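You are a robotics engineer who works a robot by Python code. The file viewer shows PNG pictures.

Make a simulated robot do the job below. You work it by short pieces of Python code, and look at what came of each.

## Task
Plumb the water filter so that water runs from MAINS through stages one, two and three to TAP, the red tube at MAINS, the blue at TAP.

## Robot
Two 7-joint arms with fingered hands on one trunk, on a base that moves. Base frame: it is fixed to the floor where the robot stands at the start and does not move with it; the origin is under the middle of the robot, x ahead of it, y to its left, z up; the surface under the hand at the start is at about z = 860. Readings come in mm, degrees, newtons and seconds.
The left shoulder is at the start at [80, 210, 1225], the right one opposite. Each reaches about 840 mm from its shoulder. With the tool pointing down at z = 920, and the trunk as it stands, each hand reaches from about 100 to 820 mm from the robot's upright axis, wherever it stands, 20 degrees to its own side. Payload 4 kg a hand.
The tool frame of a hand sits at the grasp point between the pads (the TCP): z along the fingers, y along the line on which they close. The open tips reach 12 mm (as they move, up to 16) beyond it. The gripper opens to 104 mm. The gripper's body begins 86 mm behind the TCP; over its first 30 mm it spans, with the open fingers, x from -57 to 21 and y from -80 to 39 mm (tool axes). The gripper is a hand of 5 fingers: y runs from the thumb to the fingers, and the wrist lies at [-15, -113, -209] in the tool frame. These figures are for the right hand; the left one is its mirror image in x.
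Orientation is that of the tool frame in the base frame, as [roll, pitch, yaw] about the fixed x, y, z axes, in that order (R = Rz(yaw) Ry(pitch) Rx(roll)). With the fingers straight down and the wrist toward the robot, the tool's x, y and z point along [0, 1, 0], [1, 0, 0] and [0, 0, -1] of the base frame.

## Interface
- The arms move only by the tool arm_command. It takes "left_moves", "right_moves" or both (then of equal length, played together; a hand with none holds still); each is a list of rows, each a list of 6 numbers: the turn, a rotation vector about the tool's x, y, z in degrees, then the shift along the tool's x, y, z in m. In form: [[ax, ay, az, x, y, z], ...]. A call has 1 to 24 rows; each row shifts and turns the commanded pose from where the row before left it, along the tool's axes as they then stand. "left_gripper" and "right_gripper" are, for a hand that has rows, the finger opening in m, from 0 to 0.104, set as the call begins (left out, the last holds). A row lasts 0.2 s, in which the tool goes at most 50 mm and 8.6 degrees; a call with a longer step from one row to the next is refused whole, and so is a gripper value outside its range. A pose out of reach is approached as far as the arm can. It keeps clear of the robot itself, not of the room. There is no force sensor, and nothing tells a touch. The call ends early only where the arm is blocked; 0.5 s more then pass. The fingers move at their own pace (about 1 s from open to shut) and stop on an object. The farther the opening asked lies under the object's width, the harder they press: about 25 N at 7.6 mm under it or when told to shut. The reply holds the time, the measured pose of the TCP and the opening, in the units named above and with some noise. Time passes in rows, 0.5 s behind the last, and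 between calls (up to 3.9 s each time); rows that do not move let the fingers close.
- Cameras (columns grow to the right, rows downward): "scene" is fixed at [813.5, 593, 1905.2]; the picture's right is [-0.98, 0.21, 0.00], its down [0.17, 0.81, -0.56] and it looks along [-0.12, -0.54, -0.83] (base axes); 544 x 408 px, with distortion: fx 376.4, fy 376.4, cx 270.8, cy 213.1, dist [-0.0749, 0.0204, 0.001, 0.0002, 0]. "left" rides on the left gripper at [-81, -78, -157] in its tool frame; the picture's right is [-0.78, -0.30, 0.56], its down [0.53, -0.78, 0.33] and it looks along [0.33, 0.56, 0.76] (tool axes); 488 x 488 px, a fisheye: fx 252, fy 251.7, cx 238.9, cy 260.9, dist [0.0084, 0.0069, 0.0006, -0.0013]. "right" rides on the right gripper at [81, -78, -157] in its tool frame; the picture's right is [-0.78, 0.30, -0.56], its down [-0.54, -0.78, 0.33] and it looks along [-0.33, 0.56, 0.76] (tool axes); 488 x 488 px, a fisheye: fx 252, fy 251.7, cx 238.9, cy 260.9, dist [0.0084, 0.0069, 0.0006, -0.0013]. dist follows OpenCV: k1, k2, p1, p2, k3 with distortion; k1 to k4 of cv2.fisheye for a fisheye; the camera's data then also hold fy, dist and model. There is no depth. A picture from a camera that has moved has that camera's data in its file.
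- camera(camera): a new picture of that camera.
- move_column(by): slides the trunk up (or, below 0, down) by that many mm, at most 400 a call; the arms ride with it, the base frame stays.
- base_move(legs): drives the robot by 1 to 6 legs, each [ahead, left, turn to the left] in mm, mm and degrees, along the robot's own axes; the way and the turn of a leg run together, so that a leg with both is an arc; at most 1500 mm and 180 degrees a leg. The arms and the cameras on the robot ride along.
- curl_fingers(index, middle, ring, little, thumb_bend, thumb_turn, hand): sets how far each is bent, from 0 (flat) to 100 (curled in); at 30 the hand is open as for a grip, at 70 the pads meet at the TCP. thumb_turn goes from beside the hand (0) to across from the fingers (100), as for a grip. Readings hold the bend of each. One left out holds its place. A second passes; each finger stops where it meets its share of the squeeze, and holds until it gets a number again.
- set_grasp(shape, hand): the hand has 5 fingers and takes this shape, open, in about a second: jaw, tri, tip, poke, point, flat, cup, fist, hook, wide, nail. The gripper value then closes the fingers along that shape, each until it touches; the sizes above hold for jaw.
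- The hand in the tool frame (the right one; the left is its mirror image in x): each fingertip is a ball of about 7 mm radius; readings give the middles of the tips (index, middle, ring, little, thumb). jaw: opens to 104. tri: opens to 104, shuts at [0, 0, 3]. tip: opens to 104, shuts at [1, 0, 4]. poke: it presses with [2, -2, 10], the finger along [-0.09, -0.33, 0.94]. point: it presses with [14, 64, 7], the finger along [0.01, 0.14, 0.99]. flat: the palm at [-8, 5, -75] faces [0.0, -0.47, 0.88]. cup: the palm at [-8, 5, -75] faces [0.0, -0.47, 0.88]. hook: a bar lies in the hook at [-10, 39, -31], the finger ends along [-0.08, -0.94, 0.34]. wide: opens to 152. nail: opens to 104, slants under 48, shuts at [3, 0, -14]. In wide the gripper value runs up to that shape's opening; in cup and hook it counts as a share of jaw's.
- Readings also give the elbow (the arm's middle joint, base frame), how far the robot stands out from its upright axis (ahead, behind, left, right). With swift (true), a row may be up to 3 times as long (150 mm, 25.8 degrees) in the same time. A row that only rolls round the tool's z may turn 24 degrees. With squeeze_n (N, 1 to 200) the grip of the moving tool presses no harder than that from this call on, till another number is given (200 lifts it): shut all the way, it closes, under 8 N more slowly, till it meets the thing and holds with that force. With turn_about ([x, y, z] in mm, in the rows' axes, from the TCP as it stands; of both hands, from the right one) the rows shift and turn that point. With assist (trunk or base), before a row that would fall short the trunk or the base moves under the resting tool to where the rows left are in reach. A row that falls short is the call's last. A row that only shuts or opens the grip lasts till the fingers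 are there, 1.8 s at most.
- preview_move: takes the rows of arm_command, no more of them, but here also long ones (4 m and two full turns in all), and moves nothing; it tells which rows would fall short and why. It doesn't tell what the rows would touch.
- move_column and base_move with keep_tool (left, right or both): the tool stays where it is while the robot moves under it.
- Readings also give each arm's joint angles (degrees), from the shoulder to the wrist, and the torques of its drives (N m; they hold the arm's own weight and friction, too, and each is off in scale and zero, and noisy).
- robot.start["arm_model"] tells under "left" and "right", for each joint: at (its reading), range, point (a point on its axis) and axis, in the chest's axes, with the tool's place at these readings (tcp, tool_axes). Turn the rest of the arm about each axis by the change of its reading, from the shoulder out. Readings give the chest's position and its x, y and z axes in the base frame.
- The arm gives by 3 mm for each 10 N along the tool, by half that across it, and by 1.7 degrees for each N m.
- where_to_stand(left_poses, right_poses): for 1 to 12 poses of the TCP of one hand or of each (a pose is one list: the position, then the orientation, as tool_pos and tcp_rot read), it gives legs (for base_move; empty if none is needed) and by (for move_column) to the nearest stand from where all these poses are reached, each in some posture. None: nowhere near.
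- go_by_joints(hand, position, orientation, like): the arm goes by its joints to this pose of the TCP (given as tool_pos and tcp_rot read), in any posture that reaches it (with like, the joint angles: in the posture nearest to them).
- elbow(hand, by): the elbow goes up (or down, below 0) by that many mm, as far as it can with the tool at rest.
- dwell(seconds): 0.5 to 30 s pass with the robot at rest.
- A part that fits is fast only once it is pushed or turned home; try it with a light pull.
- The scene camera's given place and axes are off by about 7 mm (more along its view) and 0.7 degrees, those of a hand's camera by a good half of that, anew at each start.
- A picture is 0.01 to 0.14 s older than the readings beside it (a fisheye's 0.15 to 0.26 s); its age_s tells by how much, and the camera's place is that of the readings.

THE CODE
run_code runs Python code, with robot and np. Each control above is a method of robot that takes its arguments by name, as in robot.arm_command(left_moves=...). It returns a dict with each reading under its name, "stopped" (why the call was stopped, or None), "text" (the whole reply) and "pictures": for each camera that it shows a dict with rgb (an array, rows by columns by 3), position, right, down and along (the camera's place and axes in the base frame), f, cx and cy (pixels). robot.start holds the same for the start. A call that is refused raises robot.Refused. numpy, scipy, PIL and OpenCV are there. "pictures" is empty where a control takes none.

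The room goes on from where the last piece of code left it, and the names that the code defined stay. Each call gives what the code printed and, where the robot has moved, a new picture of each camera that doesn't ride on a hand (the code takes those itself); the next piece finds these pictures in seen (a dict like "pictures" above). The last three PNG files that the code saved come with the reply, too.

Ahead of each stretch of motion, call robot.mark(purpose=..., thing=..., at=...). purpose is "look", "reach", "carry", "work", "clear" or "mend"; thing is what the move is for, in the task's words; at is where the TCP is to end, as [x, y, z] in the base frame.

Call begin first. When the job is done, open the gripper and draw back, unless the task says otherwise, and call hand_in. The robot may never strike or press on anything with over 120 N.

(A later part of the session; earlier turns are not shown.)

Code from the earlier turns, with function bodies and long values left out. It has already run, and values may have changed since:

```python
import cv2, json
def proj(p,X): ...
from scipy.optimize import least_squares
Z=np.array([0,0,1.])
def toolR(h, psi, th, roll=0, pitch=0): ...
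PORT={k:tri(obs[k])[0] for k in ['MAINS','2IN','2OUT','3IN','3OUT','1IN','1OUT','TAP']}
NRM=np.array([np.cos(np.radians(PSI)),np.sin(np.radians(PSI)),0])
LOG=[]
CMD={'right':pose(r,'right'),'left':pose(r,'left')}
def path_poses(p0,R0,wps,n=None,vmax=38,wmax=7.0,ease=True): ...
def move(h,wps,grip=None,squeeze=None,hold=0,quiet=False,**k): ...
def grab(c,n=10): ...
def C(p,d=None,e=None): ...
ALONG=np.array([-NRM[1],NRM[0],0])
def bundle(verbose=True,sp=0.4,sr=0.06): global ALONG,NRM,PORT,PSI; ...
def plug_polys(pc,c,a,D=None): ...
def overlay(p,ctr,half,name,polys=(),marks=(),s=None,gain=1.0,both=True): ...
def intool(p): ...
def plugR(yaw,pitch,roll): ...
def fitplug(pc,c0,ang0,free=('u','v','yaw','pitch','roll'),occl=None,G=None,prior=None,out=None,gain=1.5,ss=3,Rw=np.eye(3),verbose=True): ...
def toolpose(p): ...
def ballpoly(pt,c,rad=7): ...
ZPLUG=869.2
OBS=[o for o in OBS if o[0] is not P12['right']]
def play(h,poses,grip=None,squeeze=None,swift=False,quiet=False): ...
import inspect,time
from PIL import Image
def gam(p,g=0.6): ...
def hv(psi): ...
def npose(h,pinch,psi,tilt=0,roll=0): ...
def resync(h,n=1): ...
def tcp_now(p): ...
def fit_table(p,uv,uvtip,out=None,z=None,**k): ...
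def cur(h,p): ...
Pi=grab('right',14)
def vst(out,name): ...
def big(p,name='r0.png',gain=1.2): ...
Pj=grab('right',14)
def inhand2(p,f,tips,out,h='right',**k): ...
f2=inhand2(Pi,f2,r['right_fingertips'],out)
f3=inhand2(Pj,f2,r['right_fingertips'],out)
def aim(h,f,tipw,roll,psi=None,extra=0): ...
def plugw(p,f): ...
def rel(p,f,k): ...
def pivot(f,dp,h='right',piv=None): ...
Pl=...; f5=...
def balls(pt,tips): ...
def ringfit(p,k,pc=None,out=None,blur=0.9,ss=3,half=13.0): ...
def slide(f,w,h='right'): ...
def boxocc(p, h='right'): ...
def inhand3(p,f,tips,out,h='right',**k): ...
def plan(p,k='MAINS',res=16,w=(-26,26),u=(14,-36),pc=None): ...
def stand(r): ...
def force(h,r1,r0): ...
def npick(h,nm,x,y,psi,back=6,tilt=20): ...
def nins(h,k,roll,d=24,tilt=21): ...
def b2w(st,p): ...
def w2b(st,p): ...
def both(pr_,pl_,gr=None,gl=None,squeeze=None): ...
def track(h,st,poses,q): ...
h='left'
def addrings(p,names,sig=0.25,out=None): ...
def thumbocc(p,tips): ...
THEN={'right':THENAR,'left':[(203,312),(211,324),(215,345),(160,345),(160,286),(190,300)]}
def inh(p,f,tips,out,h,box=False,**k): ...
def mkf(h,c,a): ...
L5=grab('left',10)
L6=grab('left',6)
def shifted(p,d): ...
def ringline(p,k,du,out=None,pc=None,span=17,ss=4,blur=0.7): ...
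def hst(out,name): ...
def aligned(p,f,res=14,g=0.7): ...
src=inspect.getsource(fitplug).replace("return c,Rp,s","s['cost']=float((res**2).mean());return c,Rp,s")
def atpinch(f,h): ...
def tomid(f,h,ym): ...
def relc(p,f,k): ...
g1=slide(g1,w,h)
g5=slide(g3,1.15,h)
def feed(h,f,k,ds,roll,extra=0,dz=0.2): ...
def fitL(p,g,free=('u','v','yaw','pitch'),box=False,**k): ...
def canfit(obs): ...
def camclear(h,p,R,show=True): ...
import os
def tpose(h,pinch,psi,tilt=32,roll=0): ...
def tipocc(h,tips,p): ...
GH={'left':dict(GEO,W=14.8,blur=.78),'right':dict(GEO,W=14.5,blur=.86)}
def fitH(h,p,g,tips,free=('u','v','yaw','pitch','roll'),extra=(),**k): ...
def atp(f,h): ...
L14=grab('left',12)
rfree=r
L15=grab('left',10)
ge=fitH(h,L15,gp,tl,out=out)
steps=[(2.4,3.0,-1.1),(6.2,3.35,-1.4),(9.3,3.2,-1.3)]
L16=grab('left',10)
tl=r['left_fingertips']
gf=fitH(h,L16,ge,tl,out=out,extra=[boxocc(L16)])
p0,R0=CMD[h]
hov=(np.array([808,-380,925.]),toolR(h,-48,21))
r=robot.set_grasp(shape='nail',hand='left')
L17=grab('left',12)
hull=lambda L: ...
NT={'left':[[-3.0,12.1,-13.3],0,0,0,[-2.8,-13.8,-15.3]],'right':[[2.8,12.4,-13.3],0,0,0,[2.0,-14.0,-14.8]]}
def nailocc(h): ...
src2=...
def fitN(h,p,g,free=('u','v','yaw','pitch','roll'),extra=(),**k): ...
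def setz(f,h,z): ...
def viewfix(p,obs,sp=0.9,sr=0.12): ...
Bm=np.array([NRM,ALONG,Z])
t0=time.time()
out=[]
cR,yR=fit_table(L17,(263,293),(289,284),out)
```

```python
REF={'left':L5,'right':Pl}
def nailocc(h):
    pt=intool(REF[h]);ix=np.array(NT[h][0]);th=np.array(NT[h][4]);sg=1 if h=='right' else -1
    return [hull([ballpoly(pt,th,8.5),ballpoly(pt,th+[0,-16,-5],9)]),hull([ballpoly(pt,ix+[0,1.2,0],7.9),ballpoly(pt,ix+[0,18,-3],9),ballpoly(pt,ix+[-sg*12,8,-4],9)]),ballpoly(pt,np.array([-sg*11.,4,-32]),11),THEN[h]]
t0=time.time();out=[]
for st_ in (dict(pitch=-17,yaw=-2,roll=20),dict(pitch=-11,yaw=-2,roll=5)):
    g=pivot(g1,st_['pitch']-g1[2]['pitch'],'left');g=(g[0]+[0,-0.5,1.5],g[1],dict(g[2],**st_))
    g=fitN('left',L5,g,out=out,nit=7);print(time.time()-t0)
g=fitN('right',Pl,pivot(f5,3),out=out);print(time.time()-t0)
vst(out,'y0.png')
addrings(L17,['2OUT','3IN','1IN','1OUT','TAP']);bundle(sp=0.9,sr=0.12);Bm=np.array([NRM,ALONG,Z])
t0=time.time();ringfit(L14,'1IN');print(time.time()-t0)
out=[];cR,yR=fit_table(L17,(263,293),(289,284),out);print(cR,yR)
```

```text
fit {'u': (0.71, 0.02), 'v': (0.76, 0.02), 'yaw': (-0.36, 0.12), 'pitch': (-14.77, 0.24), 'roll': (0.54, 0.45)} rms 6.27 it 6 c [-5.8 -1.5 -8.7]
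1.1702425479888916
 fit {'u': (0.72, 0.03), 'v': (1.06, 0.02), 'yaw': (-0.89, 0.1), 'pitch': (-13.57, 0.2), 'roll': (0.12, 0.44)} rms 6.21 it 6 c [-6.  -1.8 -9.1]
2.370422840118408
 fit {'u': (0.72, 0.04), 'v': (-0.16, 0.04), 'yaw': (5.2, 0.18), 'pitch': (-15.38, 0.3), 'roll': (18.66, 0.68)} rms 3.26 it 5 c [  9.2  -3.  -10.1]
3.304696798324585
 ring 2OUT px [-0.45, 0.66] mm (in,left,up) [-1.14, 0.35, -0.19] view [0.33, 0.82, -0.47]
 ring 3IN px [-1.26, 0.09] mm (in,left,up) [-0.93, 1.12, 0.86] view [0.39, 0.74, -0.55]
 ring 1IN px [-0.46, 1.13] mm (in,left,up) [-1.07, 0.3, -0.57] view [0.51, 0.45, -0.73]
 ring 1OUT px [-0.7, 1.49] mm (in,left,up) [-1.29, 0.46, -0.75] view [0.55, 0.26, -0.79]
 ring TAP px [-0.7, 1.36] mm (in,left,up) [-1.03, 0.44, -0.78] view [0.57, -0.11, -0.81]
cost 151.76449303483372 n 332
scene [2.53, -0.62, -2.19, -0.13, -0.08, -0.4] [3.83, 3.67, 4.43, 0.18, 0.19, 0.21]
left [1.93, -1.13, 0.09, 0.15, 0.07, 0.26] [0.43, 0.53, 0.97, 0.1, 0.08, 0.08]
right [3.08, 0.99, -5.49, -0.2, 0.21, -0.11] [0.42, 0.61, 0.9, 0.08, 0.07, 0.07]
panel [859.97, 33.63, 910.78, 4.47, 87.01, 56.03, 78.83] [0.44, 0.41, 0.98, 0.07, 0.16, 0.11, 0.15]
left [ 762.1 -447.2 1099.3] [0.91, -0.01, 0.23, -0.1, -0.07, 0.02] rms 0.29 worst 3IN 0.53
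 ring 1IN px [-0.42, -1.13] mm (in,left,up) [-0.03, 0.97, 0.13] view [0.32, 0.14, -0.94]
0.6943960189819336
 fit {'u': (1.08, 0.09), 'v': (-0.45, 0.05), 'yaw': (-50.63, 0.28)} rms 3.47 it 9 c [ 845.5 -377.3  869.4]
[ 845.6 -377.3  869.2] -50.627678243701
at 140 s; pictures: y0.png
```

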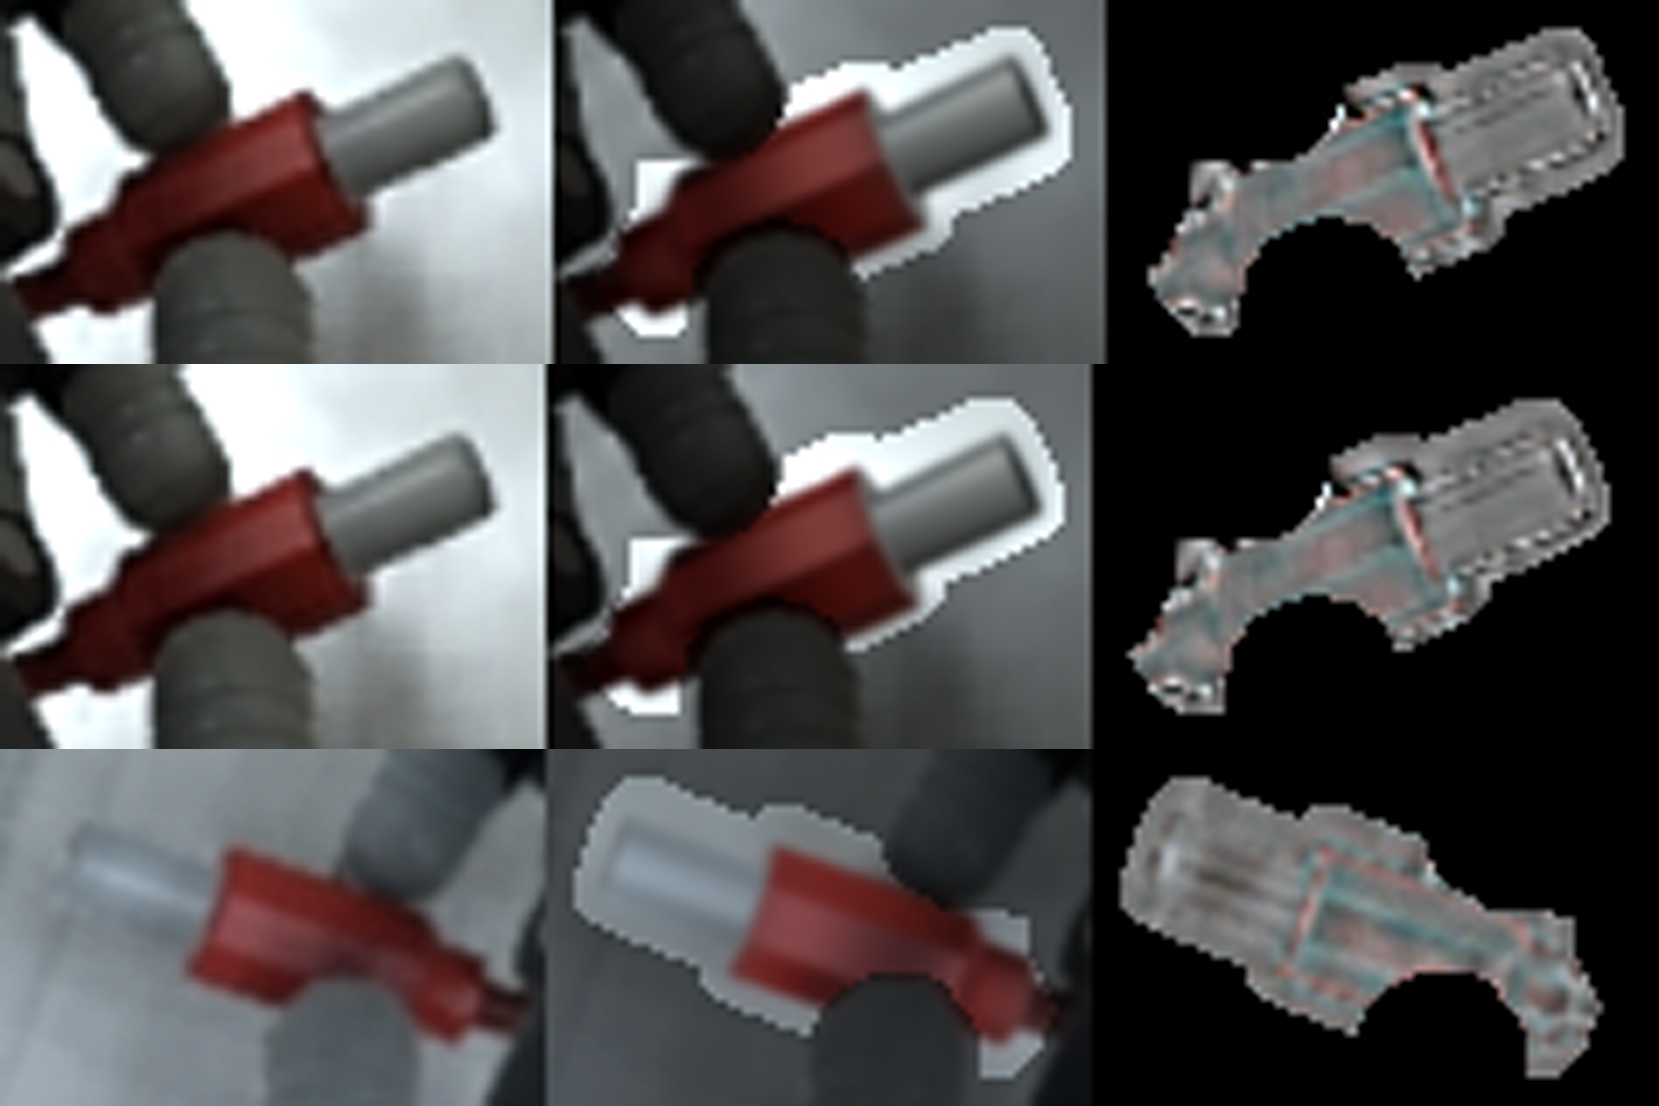

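```python
OBS[:]=[o for o in OBS if not (o[0] is L17 and o[1]=='3IN')]
bundle(sp=0.9,sr=0.12,verbose=False);Bm=np.array([NRM,ALONG,Z])
cR,yR=fit_table(L17,(263,293),(289,284),None);print(cR,yR,PORT['1IN'])
CMD[h]=(toolpose(L17)[0],CMD[h][1])
pg,Rg=npose(h,np.array([cR[0],cR[1],ZPLUG+2.8])-5.5*hv(yR),yR+1.0,19);print(pg)
robot.mark(purpose='reach',thing='red tube, right plug',at=pg.round().tolist())
r=move(h,[(pg+np.array([-22,-3,54]),Rg),(pg+np.array([-12,-2,38]),Rg),(pg+np.array([-2,0,18]),Rg),(pg+Z*5,Rg),(pg-Z*0.6,Rg)],grip=21,vmax=12,ease=False)
L18=grab('left',8);tl=r['left_fingertips'];print(tcp_now(L18)[0])
out=[];t_,R_=CMD[h];gA=fitN(h,L18,mkf(h,R_.T@(cR-t_-Z*0.8),R_.T@hv(yR)),free=('u','v','yaw','roll'),out=out);print(atpinch(gA,h))
overlay(gam(L18,.7),(236,305),45,'y1.png',polys=balls(intool(L18),tl)+plug_polys(intool(L18),gA[0],gA[1][:,0]),gain=1.3)
```

```text
fit {'u': (1.07, 0.08), 'v': (-0.44, 0.06), 'yaw': (-50.78, 0.29)} rms 3.47 it 9 c [ 845.5 -377.2  869.4]
[ 845.5 -377.1  869.2] -50.776157086567686 [ 887.8 -322.   910.8]
[ 844.  -374.2  857.7]
t 142.3 pos [ 845.8 -375.3  859.4] err [ 1.8 -1.1  2.3] roterr [0.08, 0.06, 0.18] open 23.5
 tips [-3.0, 17.9, -14.0] [-2.6, -19.7, -15.4] q [-32.9, 50.0, 69.3, 70.7, -68.3, -57.4, 65.4] elbow [411.9, -335.7, 1024.7] chest [169.3, -216.7, 1223.8]
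[ 845.  -371.   857.3]
 fit {'u': (0.0, 0.06), 'v': (0.93, 0.05), 'yaw': (0.88, 0.2), 'roll': (0.76, 0.97)} rms 2.31 it 5 c [-6.6 -1.5 -9.3]
[ -2.8  -1.6 -10.6]
at 142 s; pictures: scene, y1.png
```

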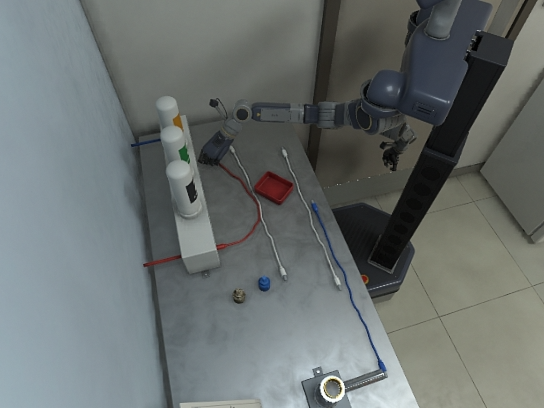

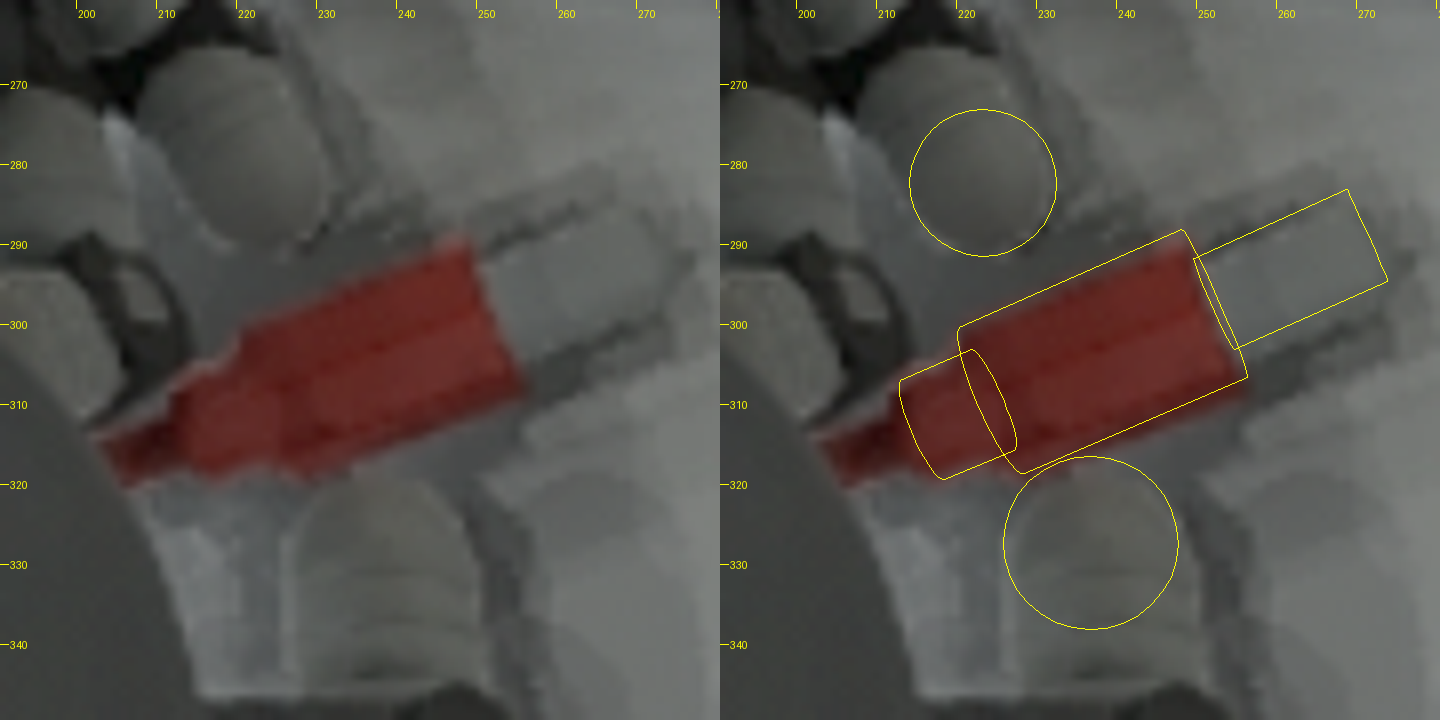

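```python
def fit2(h,p,g,**k):
    out=k.pop('out',None)
    g=fitN(h,p,g,nit=7,verbose=False,**k);return fitN(h,p,g,nit=6,out=out,**k)
def setang(f,h,pitch,yaw,z=None):
    """same picture place of the body's middle, other angles"""
    sg=1 if h=='right' else -1;s=dict(f[2],pitch=pitch,yaw=yaw);g=(f[0],np.diag([sg,-sg,-1.])@plugR(yaw,pitch,s['roll']),s)
    return g if z is None else setz(g,h,z)
def creep(f,h,dp,dz=0.):
    c,Rp,s=f;x=atpinch(f,h);d=(c-x)@Rp[:,0];g=setang(f,h,s['pitch']+dp,s['yaw'])
    return x+np.array([0,0,dz])+d*g[1][:,0],g[1],g[2]
def approach(h,k,g,zp,rings,roll,rate0,D,extra2=3.5,occ=()):
    """from the measuring pose: two pictures, then feed 5 mm"""
    global Bm
    sg=1 if h=='right' else -1;kap=-sg*0.41;out=D.setdefault('out',[])
    t1=LOG[-1]['t'];P1=grab(h,2);D['P1']=P1
    a=setz(fit2(h,P1,g,out=out,extra=occ),h,zp);D['a']=a
    viewfix(P1,[(q,ringfit(P1,q),0.35) for q in rings]);relc(P1,a,k)
    if not(-34<a[2]['pitch']<5 and abs(a[2]['yaw'])<12 and LOG[-1][h+'_opening']>7): print('odd fit, stop');return False
    CMD[h]=(toolpose(P1)[0],CMD[h][1])
    ap=creep(a,h,rate0*1.0,0.2)
    poses=feed(h,ap,k,(-12,-5.5),roll,extra=extra2,dz=-0.3-0.4*rate0)
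    cl=camclear(h,poses[-1][0]+13.5*NRM,poses[-1][1])
    if cl<3: print('camera too near, stop');return False
    robot.mark(purpose='work',thing=D['thing']+': feed the plug into '+k,at=(poses[-1][0]+13.5*NRM).round().tolist())
    r=play(h,poses);D['rfree']=r;dt=r['t']-t1
    P2=grab(h,2);D['P2']=P2
    b=fit2(h,P2,ap,out=out,extra=[boxocc(P2)]+list(occ))
    ph1=a[2]['yaw']+kap*a[2]['pitch'];ph2=b[2]['yaw']+kap*b[2]['pitch']
    est=np.array([(ph2-ph1)/kap,b[2]['pitch']-a[2]['pitch'],rate0*dt]);w=1/np.array([2.4,1.6,1.6])**2;dp=est@w/w.sum()
    pit=0.5*(a[2]['pitch']+dp)+0.5*b[2]['pitch'];yaw=ph2-kap*pit
    b=setang(b,h,pit,yaw,zp+0.2);D['b']=b;rate=dp/dt
    print(' dpitch',est.round(1).tolist(),'dt %.1f rate %.1f pitch %.1f yaw %.1f'%(dt,rate,pit,yaw))
    bc=creep(b,h,rate*0.8,0.15);p0,R0=CMD[h];e=Bm@(p0+R0@(bc[0]+26*bc[1][:,0])-PORT[k]);print(' tip at contact',e.round(2).tolist())
    if max(abs(e[1]),abs(e[2]))>6: print('far off, stop');return False
    corr=np.array([0,-e[1],-e[2]-0.2])
    r=play(h,[(p0+Bm.T@(corr+[d-e[0],0,0]),R0) for d in (-2.2,1.6,4.5)])
    P3=grab(h,2);D['P3']=P3
    c=fit2(h,P3,bc,out=out,extra=[boxocc(P3)]+list(occ),free=('u','v','yaw'));D['c']=c
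    slip=(b[0]-c[0])@b[1][:,0];print(' slip %.1f'%slip,force(h,r,D['rfree']))
    if slip>1.6: return False
    p0,R0=CMD[h];aw=Bm@R0@bc[1][:,0]
    r=play(h,[(p0+Bm.T@np.array([d,u*22*aw[1],u*22*aw[2]]),R0) for d,u in ((1.8,.5),(3.5,.8))])
    D['P4']=grab(h,4)
    return True
D=dict(thing='red tube');k='1IN'
robot.mark(purpose='carry',thing='red tube to 1 IN',at=[866,-324,899])
p0,R0=CMD[h];pd=(p0-Z*1.1,R0)
r=play(h,[pd,pd,pd],grip=0,squeeze=5)
L19=grab(h,2);D['P0']=L19
gB=setz(fit2(h,L19,gA,free=('u','v','yaw','roll'),out=D.setdefault('out',[])),h,-11.2);print(atpinch(gB,h))
gP=creep(gB,h,5.0,1.7)
pa,Ra=aim(h,gP,PORT[k]-20*NRM,2,extra=9)
p0,R0=CMD[h]
poses=[(p0+Z*d,R0) for d in (7,15)]+path_poses(p0+Z*15,R0,[(p0+np.array([-3,12,33]),toolR(h,yR+16,20,1)),(pa,Ra)],vmax=25,wmax=8,ease=False)
r=play(h,poses)
ok=approach(h,k,gP,-9.5,['3OUT','1IN','1OUT','TAP'],1.0,2.4,D);print(ok)
vst(D['out'],'y0.png')
Pz=D.get('P4',D.get('P3',D['P1']));overlay(gam(Pz,.7),(240,300),48,'y1.png',polys=plug_polys(intool(Pz),D.get('b',D['a'])[0],D.get('b',D['a'])[1][:,0]),gain=1.1)
```

```text
t 143.4 pos [ 845.2 -376.   856.3] err [ 1.2 -1.8  0.3] roterr [0.02, 0.14, -0.06] open 10.2
 tips [-4.0, 10.9, -13.5] [-3.1, -14.0, -14.8] q [-33.0, 49.9, 69.3, 70.5, -68.4, -57.3, 65.7] tq [0.75, 14.91, -5.76, 3.38, -0.59, 1.33, 0.05]
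 fit {'u': (-0.02, 0.07), 'v': (0.01, 0.05), 'yaw': (-2.15, 0.22), 'roll': (-6.41, 1.03)} rms 2.29 it 5 c [-6.5 -1.8 -9.2]
[ -2.8  -2.  -11.2]
t 145.9 pos [ 840.3 -323.9  897.4] err [1.3 0.4 1.2] roterr [-0.08, 0.1, 0.15] open 9.6
 tips [-3.8, 11.0, -12.6] [-3.1, -14.0, -14.8] q [-21.8, 62.3, 64.0, 50.5, -93.2, -88.6, 124.9] tq [-0.48, 17.79, -4.61, 2.63, -0.94, 0.12, -0.02]
 fit {'u': (-0.13, 0.02), 'v': (-0.07, 0.02), 'yaw': (-1.75, 0.07), 'pitch': (-18.37, 0.11), 'roll': (-5.79, 0.42)} rms 6.54 it 5 c [-7.  -1.4 -8.8]
 ring 3OUT px [0.66, -2.07] mm (in,left,up) [1.14, 1.04, 1.14] view [0.13, 0.66, -0.74]
 ring 1IN px [1.45, -3.5] mm (in,left,up) [1.8, 1.71, 1.05] view [0.17, 0.38, -0.91]
 ring 1OUT px [2.94, -2.32] mm (in,left,up) [2.25, 0.64, 0.47] view [0.18, 0.07, -0.98]
 ring TAP px [1.94, 6.36] mm (in,left,up) [-0.4, -4.14, 1.95] view [0.15, -0.43, -0.89]
 view e [-0.74, -0.42, -3.26, 0.03, 0.04, 0.14] res 15.9
  tip rel port (in,left,up) [-19.7, 2.3, -4.56] yaw 0.9 pitch 4.5
camera (in,left,up of 1IN) [  7. -73. 164.] clear 14.8
t 146.6 pos [ 854.6 -326.5  901.5] err [ 1.9 -2.5  3.6] roterr [-0.04, 0.14, 0.05] open 9.5
 tips [-3.8, 11.0, -12.6] [-3.1, -14.0, -14.8] q [-16.3, 66.0, 63.1, 42.1, -94.5, -90.9, 124.3] tq [-0.33, 18.92, -4.92, 2.84, -1.0, 0.0, 0.05]
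 fit {'u': (-0.01, 0.03), 'v': (0.02, 0.02), 'yaw': (-2.55, 0.07), 'pitch': (-18.16, 0.09), 'roll': (-6.11, 0.46)} rms 6.26 it 5 c [-6.8 -1.2 -8.1]
 dpitch [-1.7, 0.2, 1.7] dt 0.7 rate 0.6 pitch -18.0 yaw -2.6
 tip at contact [-5.37, -0.38, -2.24]
t 147.6 pos [ 862.9 -325.5  903.9] err [ 0.4 -2.7  3.9] roterr [-0.05, 0.14, 0.15] open 9.6
 tips [-4.0, 12.5, -12.6] [-2.2, -13.5, -15.7] q [-14.1, 67.0, 62.5, 39.2, -94.6, -90.8, 125.1] tq [0.77, 20.2, -5.34, 2.86, -1.42, 1.35, 0.18]
 fit {'u': (-1.65, 0.04), 'v': (0.01, 0.02), 'yaw': (-1.45, 0.09)} rms 5.52 it 5 c [-3.8 -1.2 -9.4]
 slip 3.3 [ 6.1 -0.9 -0.6]
False
at 148 s; pictures: scene, y0.png, y1.png
```

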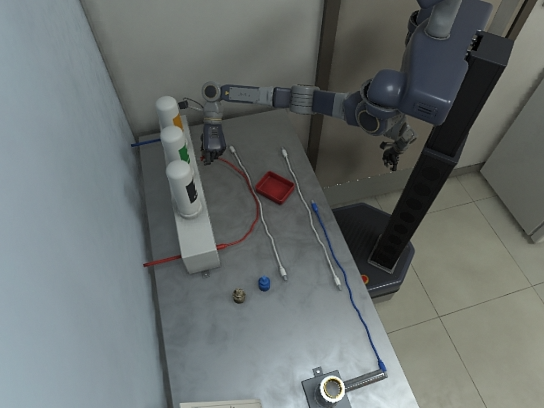

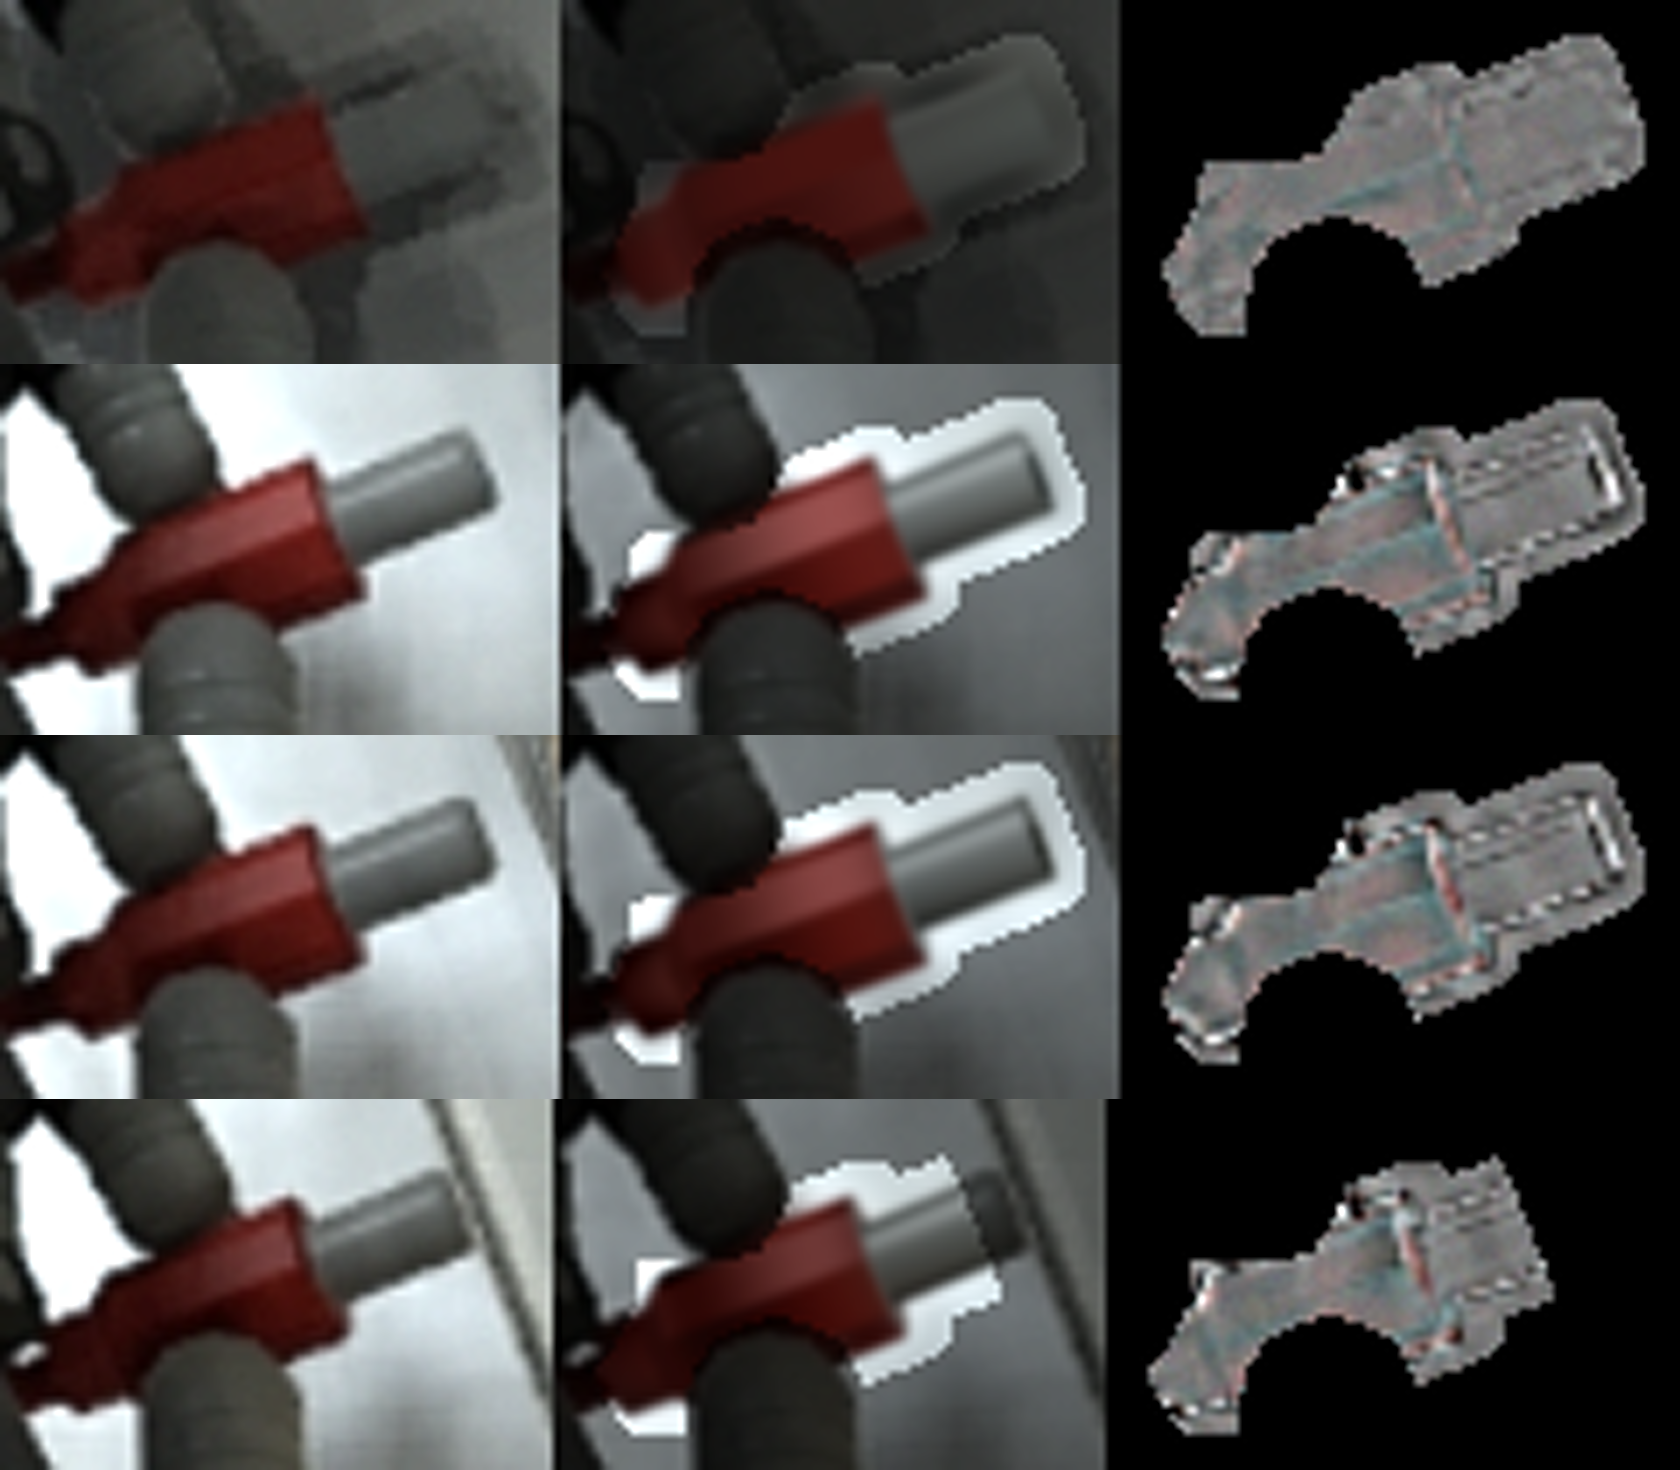

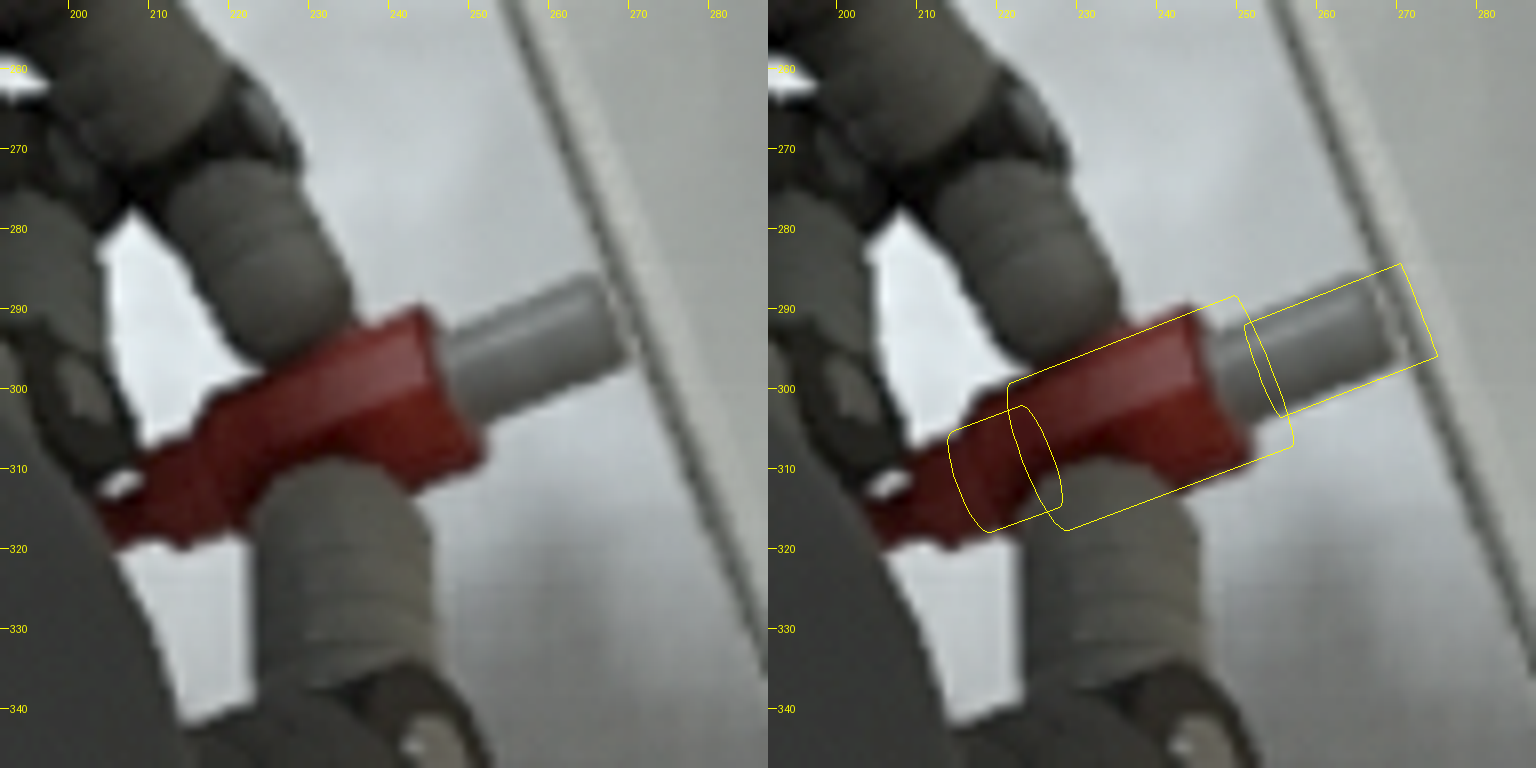

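```python
P1=D['P1'];P1.pop('e',None)
Image.fromarray(plan(P1,'1IN',res=7,w=(-160,95),u=(26,-30))).save('y2.png')
def rings_strip(p,names,verbose=True):
    """first the common depth offset from all rings together, then each ring with the lettering masked"""
    pc=C(p);gray=p['rgb'].astype(np.float32).mean(2);best=[]
    for du in np.arange(-5,5.01,.25):
        sc=0
        for k in names:
            X=PORT[k]+du*NRM;ang=np.linspace(0,2*np.pi,24,endpoint=False)
            inn=np.array([X+rr*(np.cos(t)*ALONG+np.sin(t)*Z) for rr in (0,3,6) for t in ang]);low=np.array([X+v*ALONG-Z*z for v in (-8,-4,0,4,8) for z in (19,24,29)])
            f=lambda Q:(lambda uv:cv2.remap(gray,uv[None,:,0].astype(np.float32),uv[None,:,1].astype(np.float32),cv2.INTER_LINEAR)[0])(proj(pc,Q))
            sc+=np.percentile(f(low),25)-f(inn).mean()
        best.append((sc,du))
    du=max(best)[1]
    if verbose: print(' du',du)
    return du
du=rings_strip(P1,['3OUT','1IN','1OUT','TAP']);print(rings_strip(L6,['3OUT','1IN','1OUT','TAP']),rings_strip(L15,['3OUT','1OUT','TAP']))
out=[];t0=time.time()
ob=[(q,ringline(P1,q,du,out),0.4) for q in ('3OUT','1IN','1OUT','TAP')];print(time.time()-t0)
viewfix(P1,ob);hst(out,'y0.png')
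relc(P1,D['a'],'1IN');print(toolpose(P1)[0],tcp_now(P1)[0])
hst([aligned(D['P0'],gB),aligned(P1,D['a']),aligned(D['P2'],D['b']),aligned(D['P3'],D['c']),aligned(L6,g5),aligned(Pi,f2),aligned(Pj,f3)],'y1.png')
```

```text
du 2.0
 du 2.0
 du 0.5
2.0 0.5
 ring 3OUT px [-1.31, -0.84] at port height (in,left) [1.28, 1.43]
 ring 1IN px [-0.87, -1.82] at port height (in,left) [1.96, 1.56]
 ring 1OUT px [0.06, -1.3] at port height (in,left) [2.35, 0.78]
 ring TAP px [1.52, -0.67] at port height (in,left) [3.03, -0.03]
5.63381028175354
 view e [-1.92, -0.72, -1.22, 0.01, 0.06, -0.33] res 1.0
  tip rel port (in,left,up) [-20.38, 1.97, -2.54] yaw 0.5 pitch 4.5
[ 838.4 -323.5  896. ] [ 840.1 -323.   897.2]
at 148 s; pictures: y2.png, y0.png
```

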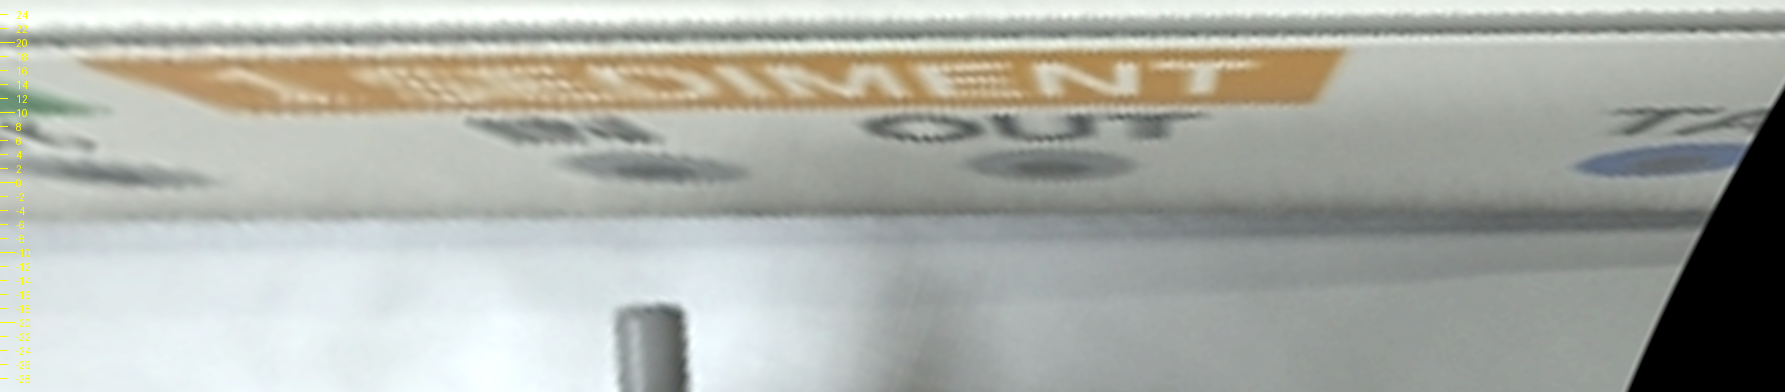

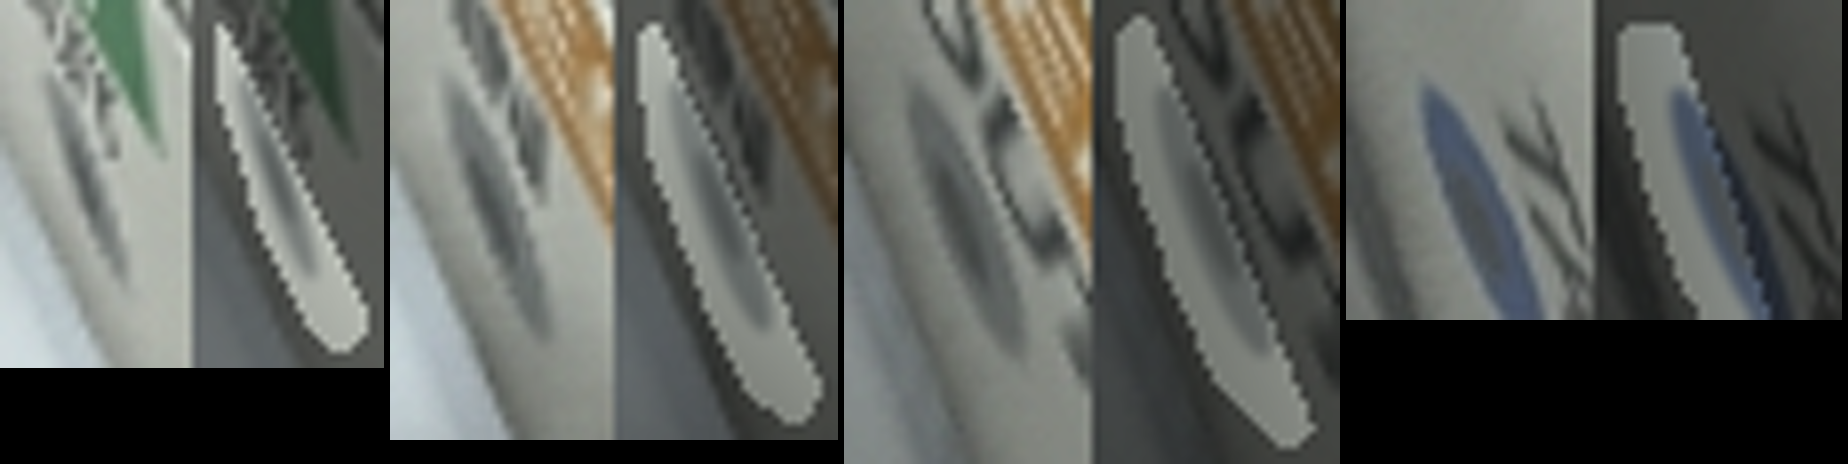

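```python
out=[]
for P_,g_ in ((P1,D['a']),(D['P2'],D['b']),(D['P3'],D['c'])):
    cs_=[]
    for pit in (-21,-18,-15,-12,-9):
        g=setang(g_,h,pit,g_[2]['yaw']-0.41*(pit-g_[2]['pitch']))
        g=fitN(h,P_,g,free=('u','v','yaw','w'),extra=[boxocc(P_)],verbose=False,nit=8);cs_.append((pit,round(g[2]['cost'],1),round(g[2]['w'],1)))
    print(cs_)
hst([aligned(D['P0'],gB,12),aligned(P1,D['a'],12),aligned(D['P2'],D['b'],12),aligned(D['P3'],D['c'],12),aligned(L6,g5,12),aligned(Pi,f2,12)],'y3.png')
```

```text
[(-21, 45.5, np.float64(-3.4)), (-18, 39.7, np.float64(-3.0)), (-15, 43.2, np.float64(-3.1)), (-12, 51.1, np.float64(-4.4)), (-9, 63.1, np.float64(-5.5))]
[(-21, 47.5, np.float64(-4.3)), (-18, 37.0, np.float64(-3.3)), (-15, 38.3, np.float64(-3.9)), (-12, 44.8, np.float64(-4.2)), (-9, 53.7, np.float64(-4.6))]
[(-21, 33.7, np.float64(1.7)), (-18, 33.1, np.float64(1.4)), (-15, 30.1, np.float64(0.7)), (-12, 28.9, np.float64(0.9)), (-9, 33.9, np.float64(-1.0))]
at 148 s; pictures: y3.png
```

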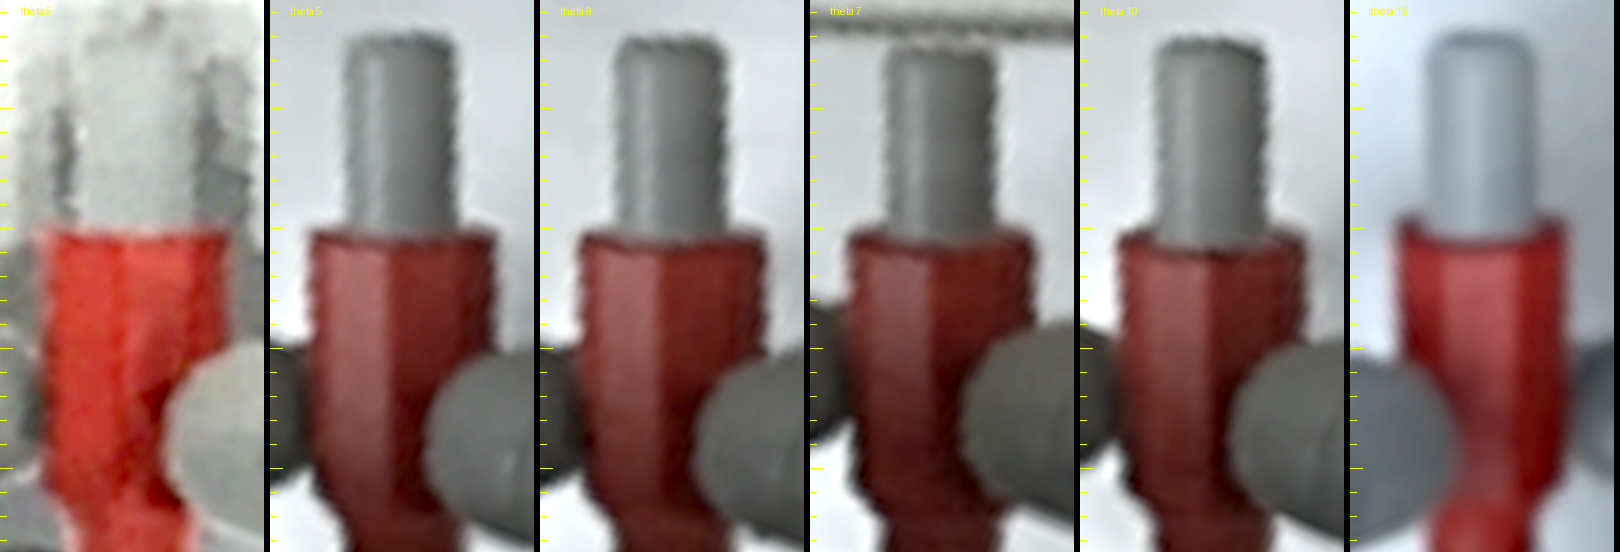

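```python
pt=intool(L6);ims=[]
g6=setz(fit2(h,L6,g5,verbose=False) if False else fit2(h,L6,g5),h,-9.5)
for p,f in [(D['P0'],gB),(D['P2'],D['b']),(D['P3'],D['c']),(L6,g6)]:
    f=setz(f,h,-9.5);x=atpinch(f,h);print(x)
    overlay(gam(p,0.6),(231,303),30,'t.png',polys=balls(pt,NT[h])+[proj(pt,np.array([f[0]-15*f[1][:,0],f[0]+15*f[1][:,0]]))],s=12,gain=1.2,both=False);ims.append(np.asarray(Image.open('t.png')))
os.remove('t.png');Image.fromarray(np.vstack([np.hstack(ims[:2]),np.hstack(ims[2:])])).save('y0.png')
for q in ('P0','P1','P2','P3'): print(q,tcp_now(D[q])[0])
```

```text
fit {'u': (-0.01, 0.02), 'v': (-0.02, 0.02), 'yaw': (-0.93, 0.13), 'pitch': (-13.59, 0.25), 'roll': (0.05, 0.47)} rms 6.28 it 5 c [-5.9 -1.5 -8.7]
[-2.8 -1.3 -9.5]
[-2.8 -1.  -9.5]
[-2.8 -1.1 -9.5]
[-2.8 -1.5 -9.5]
P0 [ 844.3 -373.5  855.1]
P1 [ 840.1 -323.   897.2]
P2 [ 854.9 -324.7  901.5]
P3 [ 863.3 -323.2  902.6]
at 148 s; pictures: y0.png
```

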